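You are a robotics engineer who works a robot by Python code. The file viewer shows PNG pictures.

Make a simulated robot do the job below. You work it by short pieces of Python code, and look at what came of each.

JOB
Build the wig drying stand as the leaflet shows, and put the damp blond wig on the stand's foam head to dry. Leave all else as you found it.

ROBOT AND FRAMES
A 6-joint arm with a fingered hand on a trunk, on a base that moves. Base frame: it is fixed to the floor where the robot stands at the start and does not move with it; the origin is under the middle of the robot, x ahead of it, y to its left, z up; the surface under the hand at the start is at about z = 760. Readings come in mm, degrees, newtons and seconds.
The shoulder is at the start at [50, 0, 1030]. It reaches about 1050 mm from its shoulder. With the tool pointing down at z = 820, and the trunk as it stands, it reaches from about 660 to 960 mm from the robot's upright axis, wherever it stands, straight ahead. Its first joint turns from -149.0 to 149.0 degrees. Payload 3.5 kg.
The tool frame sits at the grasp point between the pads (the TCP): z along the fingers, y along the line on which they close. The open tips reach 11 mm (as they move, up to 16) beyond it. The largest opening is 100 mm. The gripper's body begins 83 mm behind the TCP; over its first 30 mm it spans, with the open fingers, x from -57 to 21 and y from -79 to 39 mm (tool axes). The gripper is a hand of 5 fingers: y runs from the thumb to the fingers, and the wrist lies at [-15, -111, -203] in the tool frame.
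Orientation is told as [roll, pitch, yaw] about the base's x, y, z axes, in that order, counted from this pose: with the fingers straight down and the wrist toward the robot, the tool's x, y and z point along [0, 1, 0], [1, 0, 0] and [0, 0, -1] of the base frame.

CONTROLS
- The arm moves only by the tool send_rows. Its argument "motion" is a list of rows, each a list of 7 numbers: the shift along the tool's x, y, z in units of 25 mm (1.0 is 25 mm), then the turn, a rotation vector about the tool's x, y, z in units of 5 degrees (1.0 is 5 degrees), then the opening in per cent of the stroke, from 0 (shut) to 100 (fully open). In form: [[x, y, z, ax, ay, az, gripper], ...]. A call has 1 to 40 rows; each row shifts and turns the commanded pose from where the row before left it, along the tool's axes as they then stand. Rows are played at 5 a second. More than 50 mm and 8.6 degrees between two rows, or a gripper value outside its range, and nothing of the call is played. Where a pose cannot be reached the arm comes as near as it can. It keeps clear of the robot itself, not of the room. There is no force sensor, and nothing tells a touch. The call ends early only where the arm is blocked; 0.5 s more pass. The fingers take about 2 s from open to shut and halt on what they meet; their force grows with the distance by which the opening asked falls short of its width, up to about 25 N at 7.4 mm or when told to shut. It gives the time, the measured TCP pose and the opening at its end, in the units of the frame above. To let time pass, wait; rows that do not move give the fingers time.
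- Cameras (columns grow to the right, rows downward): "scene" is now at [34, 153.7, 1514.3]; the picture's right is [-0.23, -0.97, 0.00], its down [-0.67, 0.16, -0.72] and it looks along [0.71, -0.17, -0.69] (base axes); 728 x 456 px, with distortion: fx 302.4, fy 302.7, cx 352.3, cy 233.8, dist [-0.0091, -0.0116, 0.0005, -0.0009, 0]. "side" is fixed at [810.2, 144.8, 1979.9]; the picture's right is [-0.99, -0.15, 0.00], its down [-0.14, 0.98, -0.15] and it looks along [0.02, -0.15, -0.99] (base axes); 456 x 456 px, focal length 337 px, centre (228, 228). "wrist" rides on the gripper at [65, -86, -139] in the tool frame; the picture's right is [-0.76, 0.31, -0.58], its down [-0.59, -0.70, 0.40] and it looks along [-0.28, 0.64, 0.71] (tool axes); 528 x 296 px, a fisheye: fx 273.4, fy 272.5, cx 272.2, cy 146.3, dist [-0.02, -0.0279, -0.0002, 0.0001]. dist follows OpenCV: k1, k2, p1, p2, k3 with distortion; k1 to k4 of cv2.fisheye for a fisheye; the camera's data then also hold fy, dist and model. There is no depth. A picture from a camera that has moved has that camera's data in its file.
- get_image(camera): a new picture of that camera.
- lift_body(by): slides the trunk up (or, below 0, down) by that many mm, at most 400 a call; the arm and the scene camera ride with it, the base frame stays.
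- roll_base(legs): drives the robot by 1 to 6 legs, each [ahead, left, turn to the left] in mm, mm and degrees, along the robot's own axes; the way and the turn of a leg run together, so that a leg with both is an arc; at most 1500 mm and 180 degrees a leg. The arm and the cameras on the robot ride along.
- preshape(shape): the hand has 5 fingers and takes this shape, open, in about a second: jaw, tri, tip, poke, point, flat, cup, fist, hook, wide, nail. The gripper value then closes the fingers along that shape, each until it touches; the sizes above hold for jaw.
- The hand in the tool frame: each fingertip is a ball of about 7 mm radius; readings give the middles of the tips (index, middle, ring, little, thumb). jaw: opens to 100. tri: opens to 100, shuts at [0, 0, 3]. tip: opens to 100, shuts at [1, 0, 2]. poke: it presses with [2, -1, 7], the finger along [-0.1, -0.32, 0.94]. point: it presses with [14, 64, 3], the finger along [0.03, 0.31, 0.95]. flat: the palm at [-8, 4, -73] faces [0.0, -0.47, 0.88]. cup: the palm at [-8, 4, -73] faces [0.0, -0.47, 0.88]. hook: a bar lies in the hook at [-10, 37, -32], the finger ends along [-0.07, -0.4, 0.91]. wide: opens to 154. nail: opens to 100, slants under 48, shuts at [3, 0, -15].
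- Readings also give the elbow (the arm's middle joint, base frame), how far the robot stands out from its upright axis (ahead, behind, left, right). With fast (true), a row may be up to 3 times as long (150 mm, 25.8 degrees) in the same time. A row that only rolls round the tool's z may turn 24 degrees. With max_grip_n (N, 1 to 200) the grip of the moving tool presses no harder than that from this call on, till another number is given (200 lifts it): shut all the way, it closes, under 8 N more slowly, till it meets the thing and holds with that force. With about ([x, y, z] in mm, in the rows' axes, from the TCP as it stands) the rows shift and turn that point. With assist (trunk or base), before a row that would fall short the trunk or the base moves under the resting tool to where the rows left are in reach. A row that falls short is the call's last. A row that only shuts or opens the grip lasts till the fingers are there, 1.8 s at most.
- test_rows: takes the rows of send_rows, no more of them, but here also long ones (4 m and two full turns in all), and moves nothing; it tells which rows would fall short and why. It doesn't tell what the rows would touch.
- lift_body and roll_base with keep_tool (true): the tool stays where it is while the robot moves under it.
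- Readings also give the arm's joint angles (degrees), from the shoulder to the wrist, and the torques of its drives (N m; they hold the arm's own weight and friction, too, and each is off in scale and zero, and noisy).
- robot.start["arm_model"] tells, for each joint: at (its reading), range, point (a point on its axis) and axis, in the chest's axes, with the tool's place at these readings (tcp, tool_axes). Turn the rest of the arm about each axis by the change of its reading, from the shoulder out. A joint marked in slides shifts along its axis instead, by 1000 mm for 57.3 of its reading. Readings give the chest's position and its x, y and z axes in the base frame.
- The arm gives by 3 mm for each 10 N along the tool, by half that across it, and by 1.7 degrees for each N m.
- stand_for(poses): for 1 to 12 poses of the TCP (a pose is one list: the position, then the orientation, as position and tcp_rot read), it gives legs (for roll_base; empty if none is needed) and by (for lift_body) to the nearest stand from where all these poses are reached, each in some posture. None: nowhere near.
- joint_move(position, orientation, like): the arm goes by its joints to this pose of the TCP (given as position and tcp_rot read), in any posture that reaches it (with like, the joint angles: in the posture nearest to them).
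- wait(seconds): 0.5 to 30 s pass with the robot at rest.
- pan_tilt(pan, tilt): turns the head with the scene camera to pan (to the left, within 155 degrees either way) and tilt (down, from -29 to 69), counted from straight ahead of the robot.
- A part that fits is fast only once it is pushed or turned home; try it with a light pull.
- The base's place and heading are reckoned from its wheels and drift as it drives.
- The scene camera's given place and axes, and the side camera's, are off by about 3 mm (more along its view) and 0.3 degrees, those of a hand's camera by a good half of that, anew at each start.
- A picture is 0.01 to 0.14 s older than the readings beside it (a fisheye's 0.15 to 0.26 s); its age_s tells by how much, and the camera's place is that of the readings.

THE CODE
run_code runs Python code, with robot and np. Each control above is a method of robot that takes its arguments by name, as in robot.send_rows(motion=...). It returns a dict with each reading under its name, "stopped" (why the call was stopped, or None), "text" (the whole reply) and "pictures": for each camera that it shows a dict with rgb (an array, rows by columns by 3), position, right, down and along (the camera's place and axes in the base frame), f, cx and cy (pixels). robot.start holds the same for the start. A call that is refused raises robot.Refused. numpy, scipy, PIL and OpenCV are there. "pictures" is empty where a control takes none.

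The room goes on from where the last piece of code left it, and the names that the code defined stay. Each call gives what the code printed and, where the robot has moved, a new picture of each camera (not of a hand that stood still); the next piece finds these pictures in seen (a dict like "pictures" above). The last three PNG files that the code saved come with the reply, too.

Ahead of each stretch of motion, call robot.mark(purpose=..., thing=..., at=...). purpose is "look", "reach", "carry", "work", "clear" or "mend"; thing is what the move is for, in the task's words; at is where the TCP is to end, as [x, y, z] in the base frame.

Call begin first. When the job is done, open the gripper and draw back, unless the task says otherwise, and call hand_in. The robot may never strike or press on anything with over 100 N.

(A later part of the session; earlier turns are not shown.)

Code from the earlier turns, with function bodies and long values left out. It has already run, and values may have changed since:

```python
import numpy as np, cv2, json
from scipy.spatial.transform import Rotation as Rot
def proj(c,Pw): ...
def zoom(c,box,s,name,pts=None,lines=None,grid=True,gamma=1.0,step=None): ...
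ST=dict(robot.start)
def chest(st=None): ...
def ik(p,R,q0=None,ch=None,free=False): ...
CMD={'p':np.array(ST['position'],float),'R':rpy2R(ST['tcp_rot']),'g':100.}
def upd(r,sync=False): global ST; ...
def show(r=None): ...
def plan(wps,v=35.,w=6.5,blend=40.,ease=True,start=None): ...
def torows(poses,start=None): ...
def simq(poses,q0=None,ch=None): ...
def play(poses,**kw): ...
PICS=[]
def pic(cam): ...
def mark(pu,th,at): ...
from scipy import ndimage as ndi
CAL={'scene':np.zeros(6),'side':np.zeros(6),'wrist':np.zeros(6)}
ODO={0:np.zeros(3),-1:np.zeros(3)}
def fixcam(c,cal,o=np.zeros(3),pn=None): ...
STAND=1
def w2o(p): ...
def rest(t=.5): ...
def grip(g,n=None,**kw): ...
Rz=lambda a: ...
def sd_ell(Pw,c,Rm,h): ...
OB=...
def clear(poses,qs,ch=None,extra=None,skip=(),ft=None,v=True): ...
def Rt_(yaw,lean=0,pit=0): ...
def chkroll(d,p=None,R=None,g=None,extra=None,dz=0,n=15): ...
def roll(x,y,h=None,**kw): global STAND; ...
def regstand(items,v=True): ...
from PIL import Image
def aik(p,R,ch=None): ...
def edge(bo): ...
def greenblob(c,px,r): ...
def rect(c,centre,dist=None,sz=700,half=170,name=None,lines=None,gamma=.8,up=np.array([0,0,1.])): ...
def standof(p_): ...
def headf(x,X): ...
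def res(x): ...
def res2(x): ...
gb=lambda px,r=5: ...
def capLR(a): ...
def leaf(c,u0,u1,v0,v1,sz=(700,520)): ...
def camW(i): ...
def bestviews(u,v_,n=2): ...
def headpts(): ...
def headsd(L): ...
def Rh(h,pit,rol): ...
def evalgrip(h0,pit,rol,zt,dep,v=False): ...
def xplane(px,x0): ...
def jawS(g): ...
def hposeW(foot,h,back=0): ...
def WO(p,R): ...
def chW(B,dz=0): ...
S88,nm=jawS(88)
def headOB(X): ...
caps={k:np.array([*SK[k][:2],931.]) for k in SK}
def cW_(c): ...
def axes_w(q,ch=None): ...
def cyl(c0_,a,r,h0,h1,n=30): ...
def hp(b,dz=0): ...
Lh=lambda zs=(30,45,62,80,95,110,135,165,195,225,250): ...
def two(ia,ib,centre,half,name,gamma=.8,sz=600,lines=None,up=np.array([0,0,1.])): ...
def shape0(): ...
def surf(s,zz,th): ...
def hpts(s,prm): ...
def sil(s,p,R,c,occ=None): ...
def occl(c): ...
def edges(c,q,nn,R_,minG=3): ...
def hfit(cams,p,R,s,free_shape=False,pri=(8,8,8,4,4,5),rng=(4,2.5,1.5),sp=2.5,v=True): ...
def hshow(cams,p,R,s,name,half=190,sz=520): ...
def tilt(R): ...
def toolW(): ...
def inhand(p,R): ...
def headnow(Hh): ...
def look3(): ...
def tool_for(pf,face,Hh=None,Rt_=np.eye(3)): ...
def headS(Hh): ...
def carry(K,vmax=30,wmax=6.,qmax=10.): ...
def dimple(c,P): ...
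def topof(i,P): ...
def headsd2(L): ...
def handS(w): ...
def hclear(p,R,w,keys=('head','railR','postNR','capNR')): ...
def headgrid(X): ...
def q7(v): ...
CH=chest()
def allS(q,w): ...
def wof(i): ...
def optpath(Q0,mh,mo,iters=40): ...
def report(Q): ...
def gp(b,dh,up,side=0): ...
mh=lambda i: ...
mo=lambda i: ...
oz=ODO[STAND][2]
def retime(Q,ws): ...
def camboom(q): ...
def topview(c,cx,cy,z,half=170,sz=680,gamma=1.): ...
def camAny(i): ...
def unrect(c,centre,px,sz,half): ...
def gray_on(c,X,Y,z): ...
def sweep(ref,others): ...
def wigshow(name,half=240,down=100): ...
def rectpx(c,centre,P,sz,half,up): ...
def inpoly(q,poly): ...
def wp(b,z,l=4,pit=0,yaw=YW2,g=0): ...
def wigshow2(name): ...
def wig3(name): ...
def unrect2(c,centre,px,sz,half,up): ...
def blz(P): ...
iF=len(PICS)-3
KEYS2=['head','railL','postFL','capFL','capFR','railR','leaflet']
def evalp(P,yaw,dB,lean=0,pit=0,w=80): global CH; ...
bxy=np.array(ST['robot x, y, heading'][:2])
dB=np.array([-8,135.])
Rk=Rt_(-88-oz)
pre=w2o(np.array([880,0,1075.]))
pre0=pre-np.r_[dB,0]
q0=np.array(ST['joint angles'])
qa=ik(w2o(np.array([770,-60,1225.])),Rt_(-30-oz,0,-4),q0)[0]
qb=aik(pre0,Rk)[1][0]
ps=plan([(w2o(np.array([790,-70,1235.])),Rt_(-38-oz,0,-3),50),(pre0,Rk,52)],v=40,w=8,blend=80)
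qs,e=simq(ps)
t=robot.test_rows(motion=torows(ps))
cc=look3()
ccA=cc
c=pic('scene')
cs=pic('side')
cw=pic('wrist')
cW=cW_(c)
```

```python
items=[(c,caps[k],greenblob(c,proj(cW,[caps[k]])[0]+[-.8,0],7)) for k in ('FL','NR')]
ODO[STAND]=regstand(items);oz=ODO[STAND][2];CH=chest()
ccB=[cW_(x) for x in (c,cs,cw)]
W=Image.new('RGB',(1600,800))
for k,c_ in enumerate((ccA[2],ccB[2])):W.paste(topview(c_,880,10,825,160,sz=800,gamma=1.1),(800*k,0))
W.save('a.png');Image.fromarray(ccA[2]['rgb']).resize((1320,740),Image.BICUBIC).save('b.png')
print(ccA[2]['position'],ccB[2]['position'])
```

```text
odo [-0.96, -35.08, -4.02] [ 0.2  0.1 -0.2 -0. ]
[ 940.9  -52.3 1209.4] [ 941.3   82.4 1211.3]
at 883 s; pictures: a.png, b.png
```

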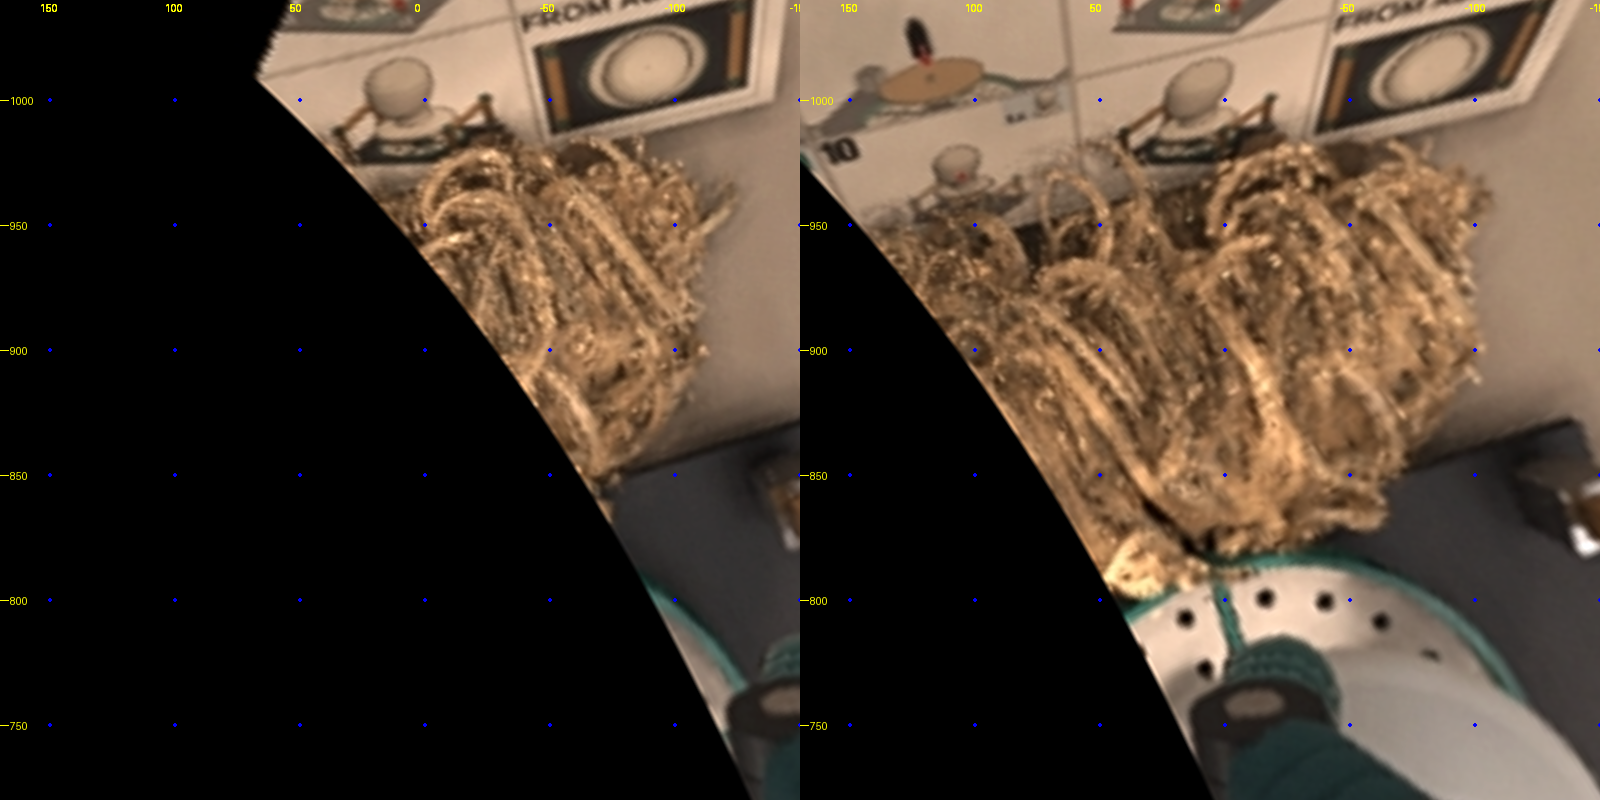

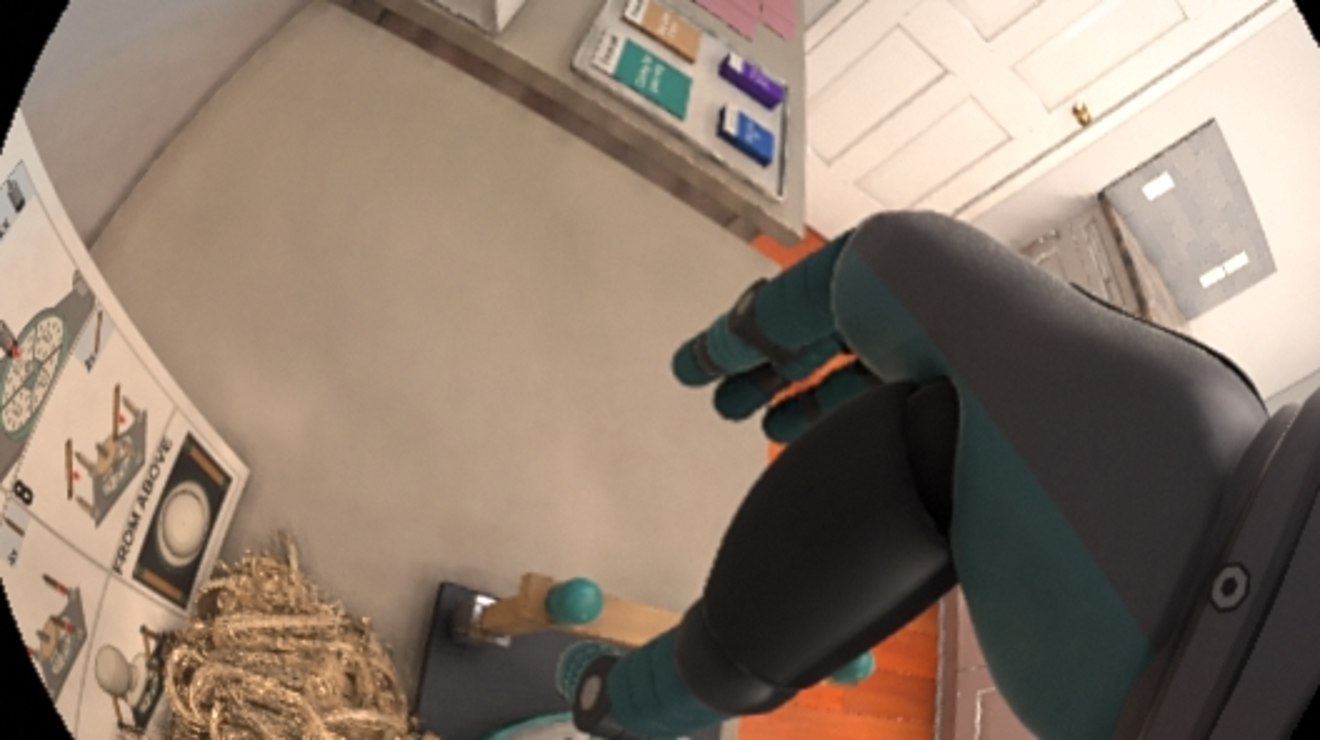

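```python
Rk=Rt_(-84-oz)
p1=w2o(np.array([872,8,935.]))
ps=plan([(p1,Rk,52)],v=35);qs,e=simq(ps);print(len(ps),e.max());clear([(p,R,80) for p,R,g in ps],qs)
print([round(float((OB['head'](allS(q,80)[2])-allS(q,80)[3]).min())) for q in qs])
r=play(ps)
cc=look3();ccC=cc
topview(cc[2],880,10,825,150,sz=1000,gamma=1.0).save('a.png')
```

```text
6 4.770615281813464e-13
clear {'head': (38, 3, 3)}
[52, 45, 39, 38, 40, 42]
t 884.4 stop None pos [871.3  52.9 937. ] rot [0.0, -0.2, -80.1] w 79.2 | err [ 1.8 -2.2  2. ] [-0.2 -0.  -0.1] q [3.2, 84.4, 0.0, 13.4, -37.1, -79.8, 85.6] base [79.5, 153.6, 3.4] chz 1208.5
at 884 s; pictures: scene, wrist, side, a.png
```

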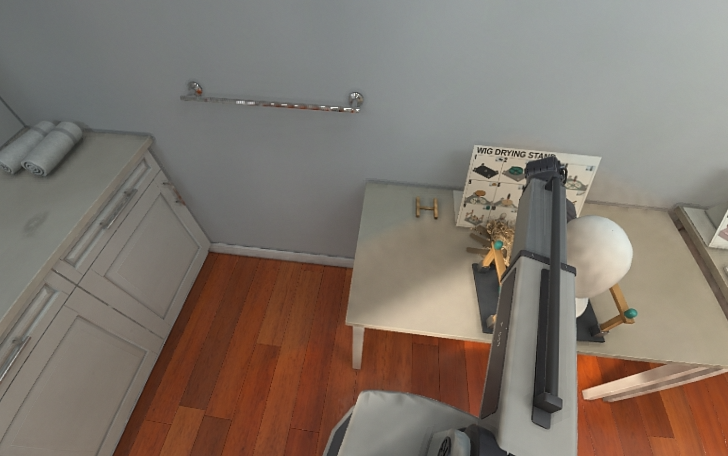

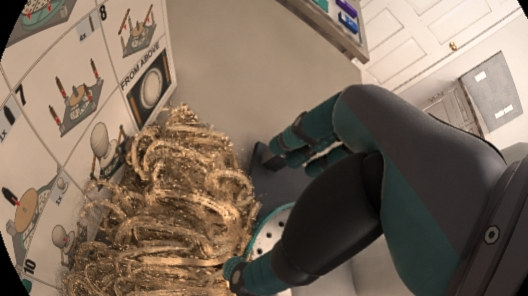

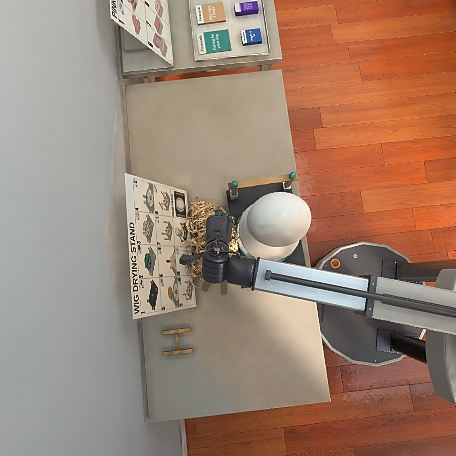

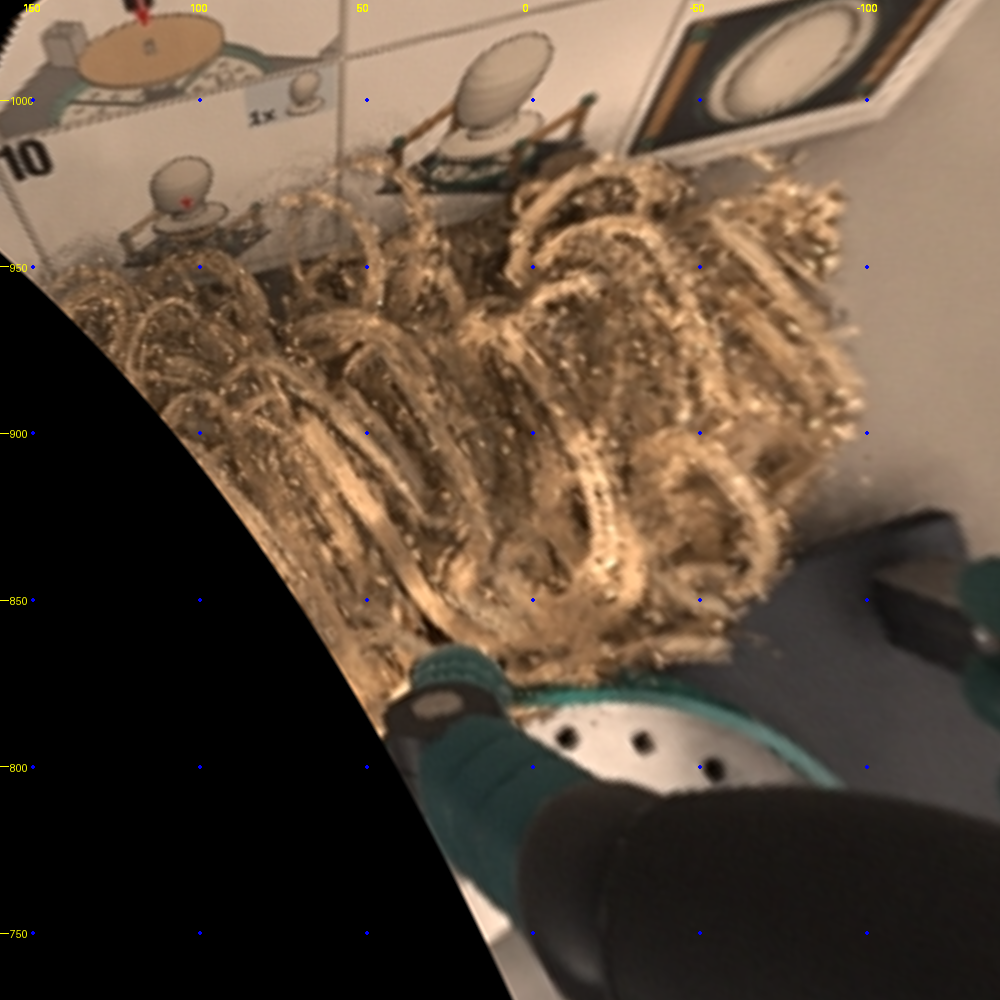

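```python
Yg,Xg=np.meshgrid(np.arange(130,-130,-1.),np.arange(990,790,-1.));zs=np.arange(762,880,2.)
def gray_on(c,X,Y,z):
    q=proj(c,np.c_[X.ravel(),Y.ravel(),np.full(X.size,z)]).reshape(*X.shape,2).astype(np.float32);s_=np.clip(1.2*c['f']/np.linalg.norm(np.array(c['position'])-[880,0,820]),.5,2)
    g=cv2.remap(ndi.gaussian_filter(c['rgb'].astype(np.float32).mean(2),s_),q[...,0],q[...,1],cv2.INTER_LINEAR);g=np.log(g+10);return g-ndi.gaussian_filter(g,6)
def sweep(ref,others,sg=8):
    sc=[]
    for z in zs:
        a=gray_on(ref,Xg,Yg,z);s_=0
        for o_ in others:
            b=gray_on(o_,Xg,Yg,z);F=lambda v:ndi.gaussian_filter(v,sg);s_=s_+F(a*b)/np.sqrt(F(a*a)*F(b*b)+1e-7)
        sc.append(s_/len(others))
    sc=np.array(sc);return zs[sc.argmax(0)],sc.max(0)
for oth in ([ccB[2]],[cW_(PICS[iF+1]) if False else fixcam(PICS[iF+1],CAL['side'])]):
    Z,Sc=sweep(ccC[2],oth)
    print('   ',' '.join('%4d'%y for y in Yg[0,::15]))
    for i in range(0,200,12):print(int(Xg[i,0]),' '.join('%4d'%z if s_>.4 else '   .' for z,s_ in zip(Z[i,::15],Sc[i,::15])))
```

```text
130  115  100   85   70   55   40   25   10   -5  -20  -35  -50  -65  -80  -95 -110 -125
990  846  856  840  844  842  826  820  812  806  802  800  832  830  804  828  826  816  772
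978  856  858  830  820  846  826  822  810  804  810  802  824  820  820  830  830    .    .
966  824  824  818  816  814  830  824  814  818  822  812  828  828  822    .    .    .    .
954  818  824  826  822  820  828  828  826  824  824  830  834  828  824  822    .    .    .
942  788  822  836  830  824  826  826  824  822  824  836  838  828  822  824  824  764    .
930  770  800  842  834  830  824  828  822  828  832  832  840    .    .  828  826  766  764
918  782  784  842  842  836  818  832  830  840  838  834  832    .    .  830  830  826    .
906  878  764  832  878  862  850  838  834  844  844  836  832  834  784  828    .    .    .
894  878  784  878  878  864  854  840  830    .  842  836  834  836    .  818  872    .  830
882  808  878  878  878  872  848  836  826    .  838  836  834  836  830  820  812    .  788
870  762  862  878  878  878  850  840  830  828  836  836  828  834  830    .  876    .    .
858    .  812  878  878  878  878  838  826  822  826  828  820  808  828    .    .    .    .
846    .  762  872  878  878  878  828  820  816  816  816  814  808  792  824  874    .  790
834    .    .  808  878  878  878  870    .    .    .    .  808  806  800    .    .  834  788
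822    .    .  762  878  878  878  878    .    .    .  794  800  802  796  798  820  830  782
810    .    .    .  816  878  878  878  878    .    .  786  790  788  788  784  816  816  822
798    .    .    .  762  878  878  878  878    .    .  780  780  778  774  772  776  816    .
     130  115  100   85   70   55   40   25   10   -5  -20  -35  -50  -65  -80  -95 -110 -125
990  868  870  874  874  870  820    .    .    .  878  780  774    .    .    .    .    .    .
978  870  874  878  878  862    .    .    .    .    .  792    .    .    .    .    .    .    .
966  836    .    .  878    .    .    .    .    .  810  800    .    .    .    .    .    .    .
954    .    .    .    .  762    .  806    .    .    .  802    .  836  830  826    .    .    .
942    .  778    .    .  762  764    .    .    .    .    .  842  838  830  826  790    .    .
930    .    .    .    .  774  770    .    .    .    .  828    .  838  832  828  792    .    .
918    .    .    .    .  782    .    .    .    .    .  828    .  836    .  828  826    .    .
906    .    .    .    .  784  782  872  836  838    .    .    .    .    .  806    .    .    .
894    .    .    .    .  780  778  770    .    .    .    .  820  842    .  808    .    .    .
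882    .    .    .    .    .  786  772  840    .  838    .    .  838  838    .    .    .  876
870    .    .    .    .    .  788  780  808  814    .  830    .  834  836  836    .    .    .
858    .    .    .  762    .    .  780  806  810  810    .    .    .  768    .    .    .  822
846    .    .    .    .    .    .    .  798    .    .    .    .    .  804    .    .  854  796
834    .    .    .    .    .    .    .  794  792    .    .  878  806  802  800    .    .  796
822    .    .    .    .    .    .    .  796    .    .    .  878  806    .  794  794    .  782
810    .    .    .    .    .    .    .    .    .    .    .    .  860  780  788  786    .  878
798    .    .    .    .    .    .  768    .    .    .  784  784  782  780  776  776  778    .
at 884 s; pictures: none, as the robot has not moved
```

```python
for lean in (0,-6,-10):print(lean,evalp((864,-3,808),-76,np.zeros(2),lean=lean,w=64))
Rk=Rt_(-76-oz,-6);pK=w2o(np.array([863,-3,808.]))
ps=plan([(w2o(np.array([868,-1,875.])),Rk,42),(pK,Rk,42)],v=20,blend=20);ps=[(p,R,42) for p,R,g in ps];qs,e=simq(ps);print(len(ps),e.max())
print([round(float((OB['head'](allS(q,64)[2])-allS(q,64)[3]).min())) for q in qs])
```

```text
0 ([4, 74, 0, 13, -39, -66, 85], 36, 173, {'head': (12, 'bm'), 'capFL': (40, 'bm')})
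-6 ([4, 74, 0, 15, -39, -71, 82], 36, 172, {'head': (15, 'bm'), 'capFL': (42, 'bm')})
-10 ([3, 75, 0, 15, -40, -75, 80], 37, 170, {'head': (18, 'bm'), 'capFL': (45, 'bm')})
8 3.9306428689870926e-13
[42, 36, 28, 23, 19, 16, 16, 16]
at 884 s; pictures: none, as the robot has not moved
```

```python
mark('mend','wig',pK)
r=play(ps);print(r['fingertips'],r['joint torques'])
cw0=pic('wrist')
r=robot.send_rows(motion=[[0,0,0,0,0,0,0]],max_grip_n=10);CMD['g']=0;upd(r);show(r);print(r['fingertips'])
r=rest(2.0);print(r['fingertips'])
cc=look3()
W=Image.new('RGB',(1584,888));W.paste(Image.fromarray(cw0['rgb']).resize((792,444),Image.BICUBIC),(0,0));W.paste(Image.fromarray(cc[2]['rgb']).resize((792,444),Image.BICUBIC),(792,0));W.crop((0,0,1584,444)).save('a.png')
```

```text
t 886.4 stop None pos [863.2  43.2 809.3] rot [-6.0, 0.0, -72.3] w 64.7 | err [ 1.9 -0.3  1.3] [-0.   0.  -0.3] q [4.0, 74.5, 0.0, 14.5, -39.0, -71.4, 81.7] base [79.5, 153.6, 3.4] chz 1208.5
[[6.6, 39.1, 4.5], [-11.1, 39.1, 4.1], [-28.0, 39.9, 1.5], [-42.1, 38.9, -14.3], [-0.1, -40.2, 2.8]] [0.46, 19.16, -0.89, -7.3, -0.75, 0.06, -0.03]
t 889.3 stop None pos [863.2  43.3 809.6] rot [-6.0, 0.1, -72.3] w 0.0 | err [ 1.9 -0.2  1.6] [ 0.1  0.  -0.3] q [4.0, 74.5, 0.0, 14.5, -39.0, -71.4, 81.7] base [79.5, 153.6, 3.4] chz 1208.5
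[[6.2, 5.6, 1.1], [-11.8, 1.0, 4.5], [-28.2, 0.4, 1.4], [-43.0, 5.7, -12.1], [0.3, -7.3, 4.3]]
t 891.3 stop None pos [863.2  43.3 809.6] rot [-6.0, 0.1, -72.3] w 0.0 | err [ 1.9 -0.2  1.6] [ 0.1  0.  -0.3] q [4.0, 74.5, 0.0, 14.5, -39.0, -71.4, 81.7] base [79.5, 153.6, 3.4] chz 1208.5
[[7.6, 4.5, 0.6], [-11.0, 0.2, 4.0], [-28.2, 0.4, 1.4], [-43.3, 2.0, -12.8], [-0.5, -3.1, 3.3]]
at 891 s; pictures: scene, wrist, side, a.png
```

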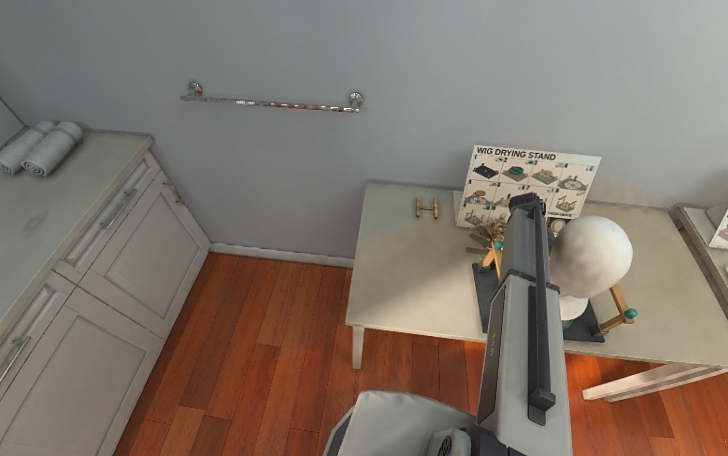

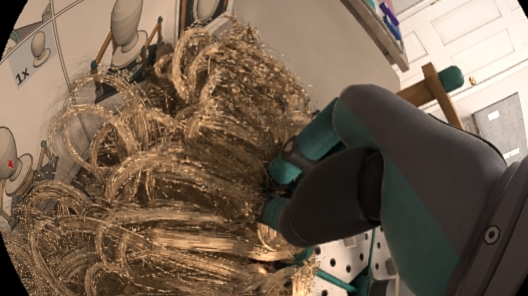

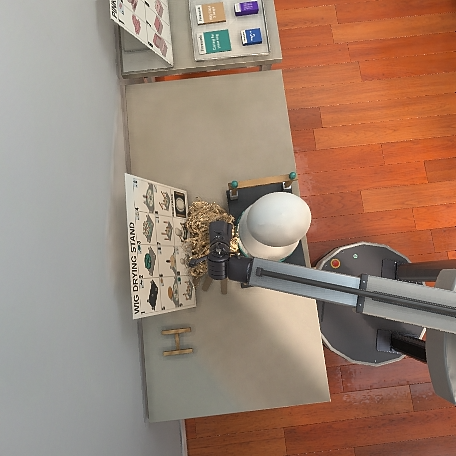

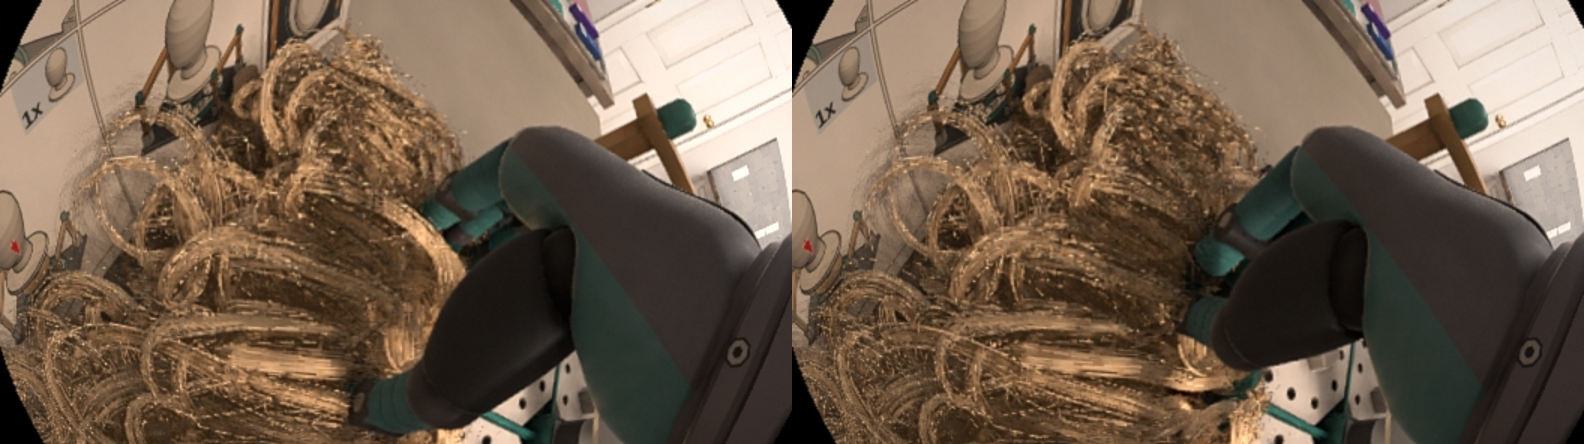

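```python
p1=w2o(np.array([870,0,862.]))
ps=plan([(p1,Rk,0)],v=16)
r=play(ps);print(r['fingertips'],r['joint torques'])
cc=look3()
```

```text
t 894.9 stop None pos [868.7  47.1 863.9] rot [-6.0, 0.1, -72.3] w 0.0 | err [0.6 0.1 1.9] [ 0.1  0.  -0.3] q [3.7, 78.7, 0.0, 14.1, -38.2, -74.9, 79.1] base [79.5, 153.6, 3.4] chz 1208.5
[[7.6, 4.5, 0.6], [-10.6, 2.7, 2.9], [-27.5, 3.0, 0.5], [-43.3, 6.2, -11.4], [-0.6, -3.6, 1.6]] [0.04, 19.15, -0.83, -5.82, -0.8, 0.08, -0.02]
at 895 s; pictures: scene, wrist, side
```

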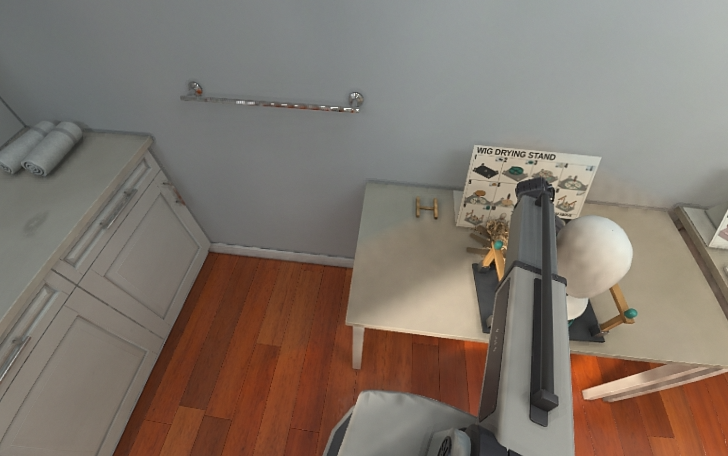

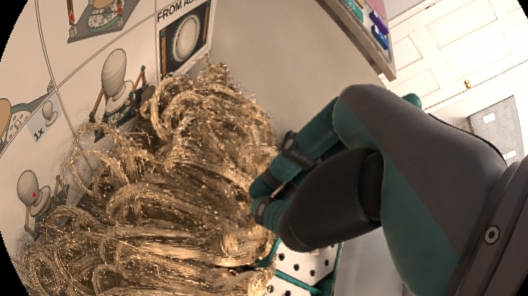

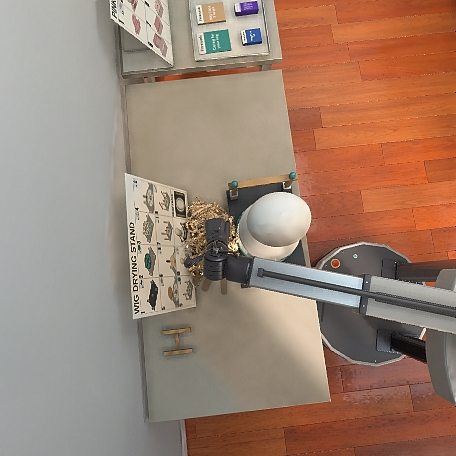

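```python
Yg,Xg=np.meshgrid(np.arange(110,-110,-1.),np.arange(980,800,-1.));zs=np.arange(762,860,2.)
Z,Sc=sweep(cc[2],[ccC[2]],6)
print('   ',' '.join('%4d'%y for y in Yg[0,::12]))
for i in range(0,180,10):print(int(Xg[i,0]),' '.join('%4d'%z if s_>.4 else '   .' for z,s_ in zip(Z[i,::12],Sc[i,::12])))
W=Image.new('RGB',(1600,800))
for k,c_ in enumerate((ccC[2],cc[2])):W.paste(topview(c_,880,10,820,120,sz=800,gamma=.8),(800*k,0))
W.save('a.png')
rect(fixcam(PICS[iF],CAL['scene'],ODO[8]),np.array([840,30,800.]),sz=900,half=110,name='b.png',gamma=.9)
```

```text
110   98   86   74   62   50   38   26   14    2  -10  -22  -34  -46  -58  -70  -82  -94 -106
980  788  786  778  772    .  800  780  778  780  826  810  822  818  810  762  834  834    .  770
970  778  770  762  762    .  798  788    .  844  830  826  824  820  814  824    .  840    .    .
960  762  762  762  762  772  806  800  806  820  832  828  822  818  818  818  814  816  810  802
950  762  762  768  766  776  776  812  806  818  816    .    .    .  824  820  816  818  816  814
940  762  764  774  770  780  764  812  804  808  810    .  824    .    .    .  820  818    .    .
930    .  770  780  780  800  802  800  772  840  828    .  822    .  858    .  820  816    .    .
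920    .    .  814  782  812  814  810  798  832  826  822  826  822  836  830  822  816  826  822
910    .    .  830  806  778  796  808  798  780  822  824  834  828  836    .    .  812  830  824
900    .  858  856    .    .  768  800  792  774    .  836  836  832  830  826  820  854  842  830
890  858  856  856  848  800  772  774  786  806  830  832  832  830  826  832  826  830  826  826
880  856  856  836  828  784  762  762  788  834  826  828  826    .    .  834  828  824    .  812
870  856  840  820  804  788  762  762  780  770    .    .  818    .    .    .  858  824    .    .
860  818  820  800  782  776  762  762  828  824    .    .    .    .    .    .    .  824  814  804
850  774  802  782  762  762  784  762  762  828  834    .    .  838  826  818    .  762    .  794
840    .  778  766  762  762  762  762  762  828  822    .  852  840  826  812  804    .  858  858
830    .  762  762  762    .    .    .  762  762  822  818  832  842  834  822    .  858  854  834
820    .    .  762  762    .    .    .    .    .  820  816  810    .  832  826    .    .    .  844
810    .    .    .  762    .    .    .    .    .    .    .  804    .    .    .  814  826    .  858
at 895 s; pictures: a.png, b.png
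```

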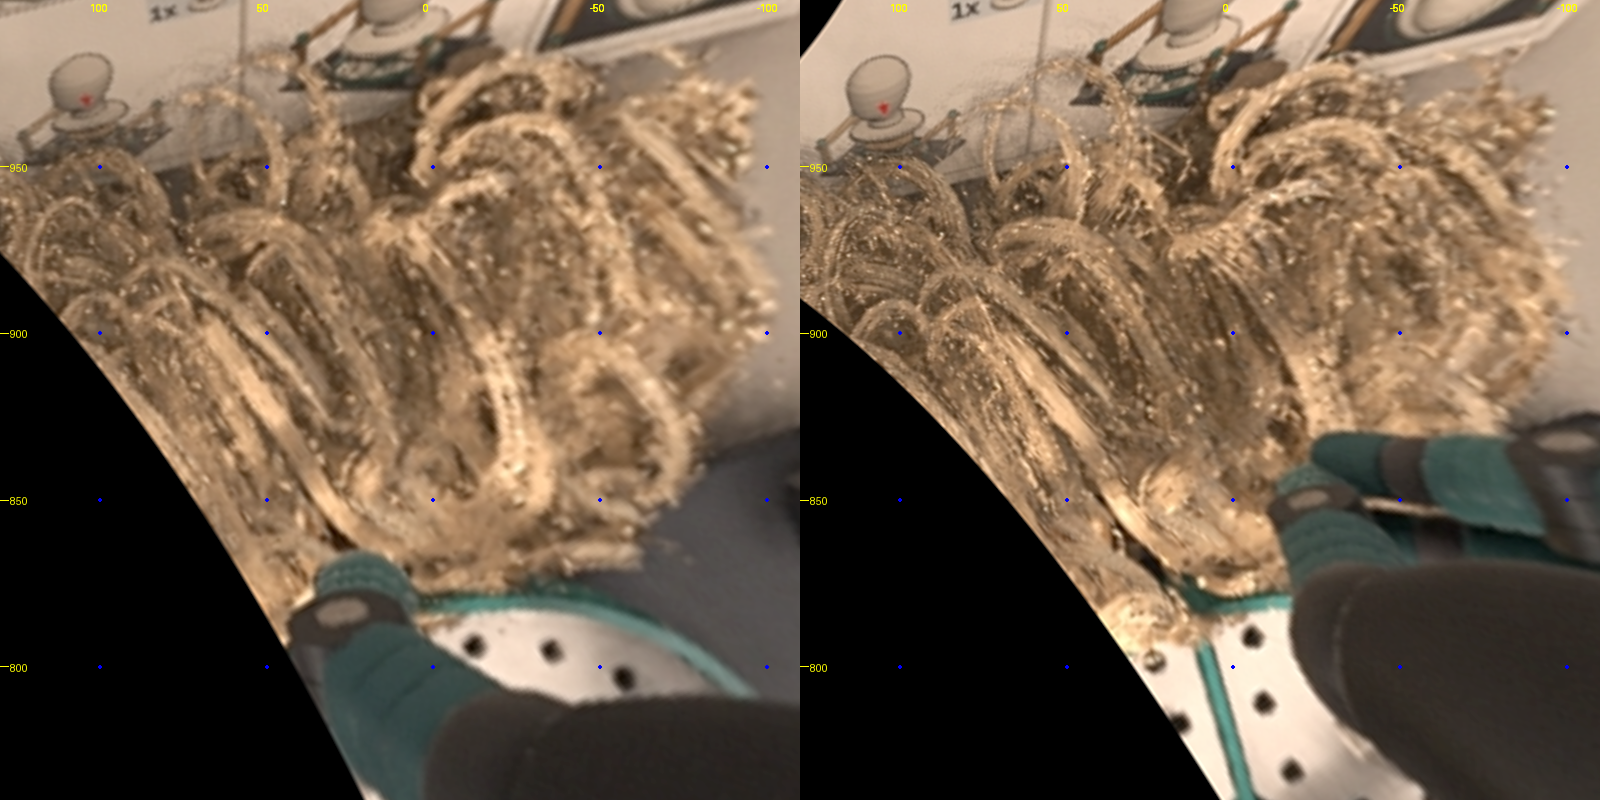

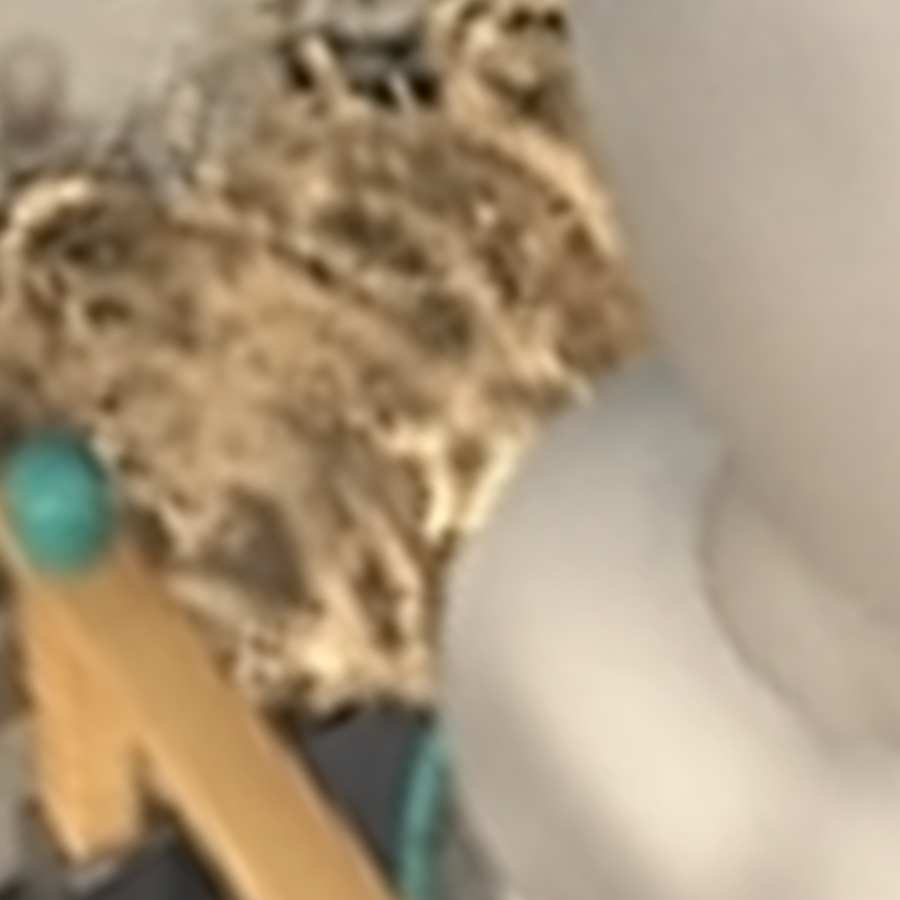

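```python
Rk=Rt_(-80-oz,0,3);pK=w2o(np.array([885,-27,790.]))
print(evalp((885,-27,790),-80,np.zeros(2),pit=3,w=96))
mark('mend','wig',pK)
r=play([(CMD['p']+(pK+[0,0,75]-CMD['p'])*a,Rot.from_matrix([CMD['R'],Rk]).mean([1-a,a]).as_matrix(),g) for a,g in ((.15,20),(.35,40),(.55,60),(.75,63),(.9,63),(1,63))]+[(pK+[0,0,z],Rk,63) for z in (68,56,42,28,15,6,0)]);print(r['fingertips'],r['joint torques'])
cw0=pic('wrist');cs=pic('side')
```

```text
([5, 73, 0, 15, -42, -67, 90], 35, 174, {'head': (5, 'bm'), 'postFL': (42, 'bm'), 'capFL': (29, 'bm')})
t 898.0 stop None pos [885.2  20.6 789.6] rot [-0.2, -3.1, -75.7] w 96.1 | err [ 0.3 -0.5 -0.4] [-0.1  0.2  0.3] q [5.3, 72.7, 0.0, 15.4, -42.4, -66.9, 89.3] base [79.5, 153.6, 3.4] chz 1208.5
[[6.0, 50.4, 2.4], [-11.6, 53.9, 5.6], [-26.9, 51.1, 1.0], [-43.3, 49.6, -18.8], [0.2, -50.8, 4.6]] [0.62, 18.08, -0.86, -7.62, -0.7, 0.21, -0.06]
at 898 s; pictures: scene, wrist, side
```

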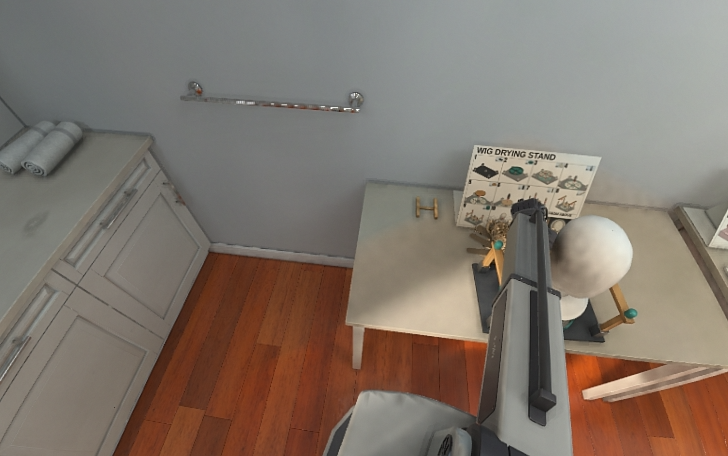

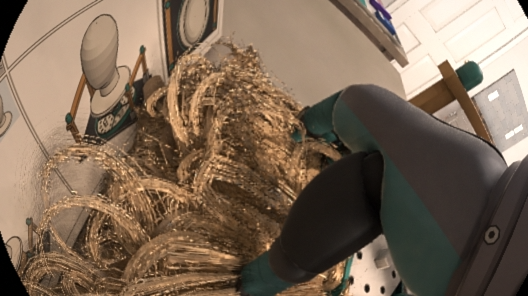

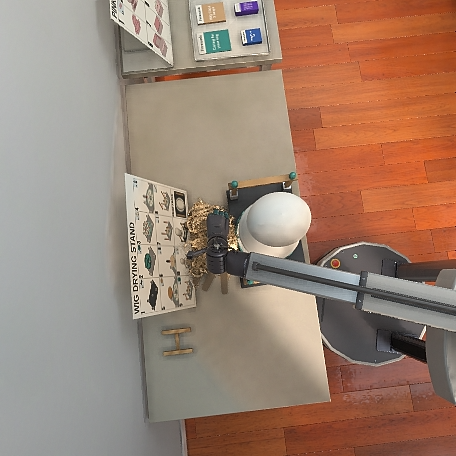

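```python
r=grip(0,12)
for i in range(2):
    r=rest(1.2);print(r['fingertips'])
cc=look3()
```

```text
t 899.2 stop None pos [885.3  20.4 789.5] rot [-0.2, -3.2, -75.8] w 50.3 | err [ 0.4 -0.7 -0.5] [-0.2  0.1  0.2] q [5.3, 72.7, 0.0, 15.4, -42.5, -66.9, 89.4] base [79.5, 153.6, 3.4] chz 1208.5
tips [[6.3, 29.2, 3.7], [-10.9, 34.6, 3.3], [-27.8, 35.2, 0.9], [-42.7, 35.7, -12.9], [0.7, -23.5, 0.9]]
t 900.4 stop None pos [885.3  20.4 789.4] rot [-0.2, -3.2, -75.8] w 20.1 | err [ 0.4 -0.7 -0.6] [-0.2  0.1  0.2] q [5.3, 72.7, 0.0, 15.4, -42.5, -66.9, 89.4] base [79.5, 153.6, 3.4] chz 1208.5
[[5.8, 9.1, 2.7], [-10.9, 13.9, 2.2], [-27.5, 13.3, 1.3], [-43.3, 14.8, -10.8], [2.0, -3.5, -1.9]]
t 901.6 stop None pos [885.3  20.4 789.4] rot [-0.2, -3.2, -75.8] w 0.3 | err [ 0.4 -0.7 -0.6] [-0.2  0.1  0.2] q [5.3, 72.7, 0.0, 15.4, -42.5, -66.9, 89.4] base [79.5, 153.6, 3.4] chz 1208.5
[[5.8, 4.6, 2.0], [-10.7, 7.2, 3.4], [-28.6, 3.2, -0.1], [-43.0, 3.8, -12.0], [0.1, -8.2, 3.4]]
at 902 s; pictures: scene, wrist, side
```

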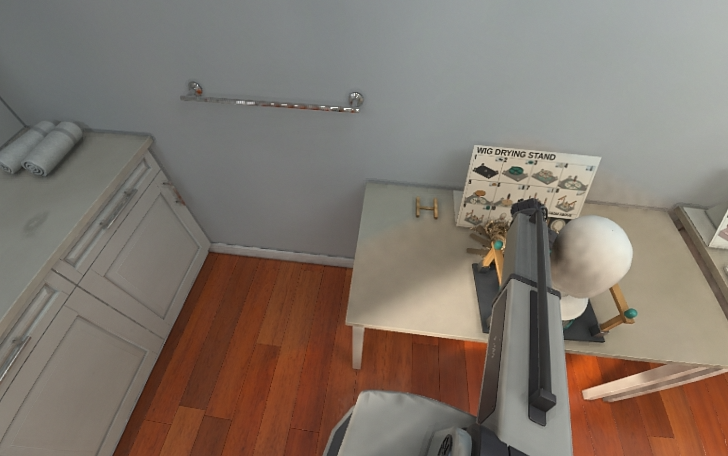

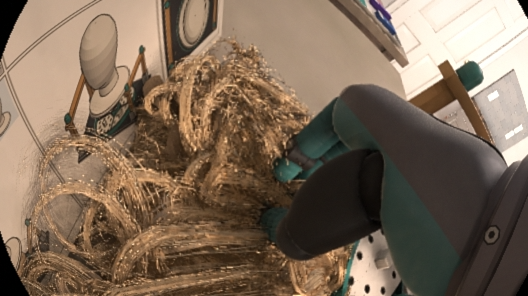

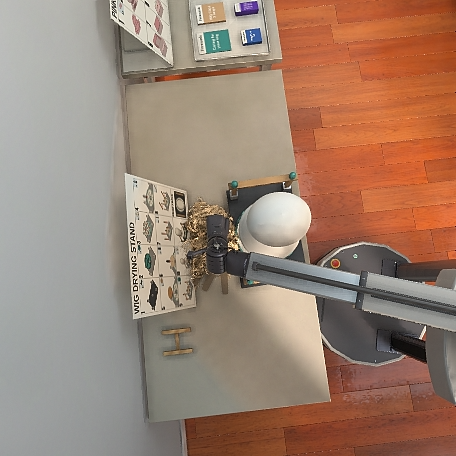

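```python
p1=w2o(np.array([890,-15,880.]))
ps=plan([(p1,Rk,0)],v=18)
r=play(ps);print(r['fingertips'],r['joint torques'])
cc=look3()
```

```text
t 903.6 stop None pos [890.3  32.  878.4] rot [-0.2, -3.2, -75.8] w 0.3 | err [ 1.2 -1.4 -1.6] [-0.2  0.1  0.2] q [4.3, 79.5, 0.0, 14.4, -40.8, -72.7, 85.3] base [79.5, 153.6, 3.4] chz 1208.5
[[5.8, 4.6, 2.0], [-10.9, 2.0, 3.4], [-28.1, 3.7, 0.1], [-43.8, 6.3, -11.5], [-1.0, -2.8, 2.2]] [0.24, 19.15, -0.84, -5.06, -0.86, 0.15, -0.02]
at 904 s; pictures: scene, wrist, side
```

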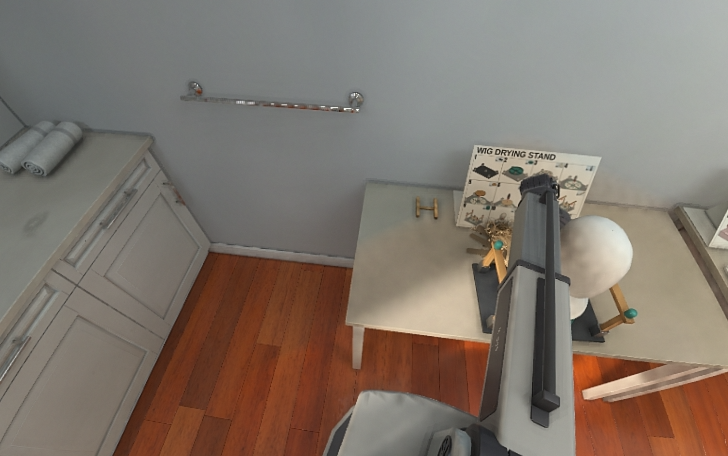

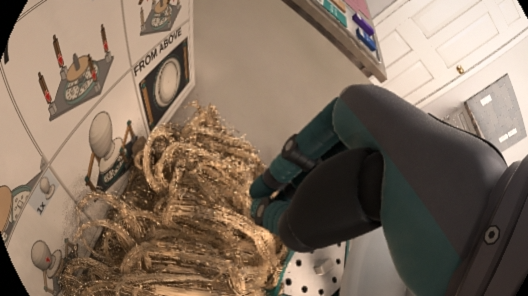

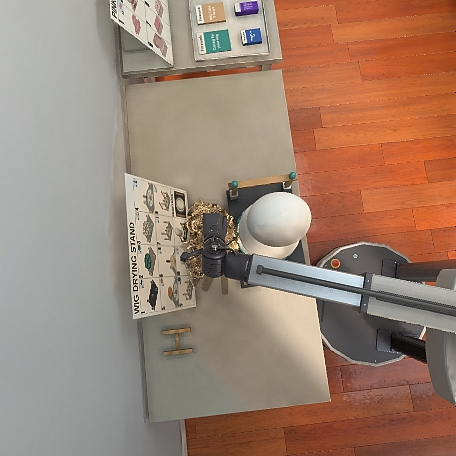

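```python
topview(cc[2],880,10,805,140,sz=1000,gamma=.75).save('a.png')
Yg,Xg=np.meshgrid(np.arange(110,-110,-1.),np.arange(980,800,-1.));zs=np.arange(762,860,2.)
Image.fromarray((255*(cc[2]['rgb']/255.)**.7).astype(np.uint8)).crop((20,80,330,296)).resize((1240,864),Image.BICUBIC).save('b.png')
topview(fixcam(PICS[iF+1],CAL['side']),880,10,800,160,sz=1000,gamma=1.3).save('c.png')
```

```text
at 904 s; pictures: a.png, b.png, c.png
```

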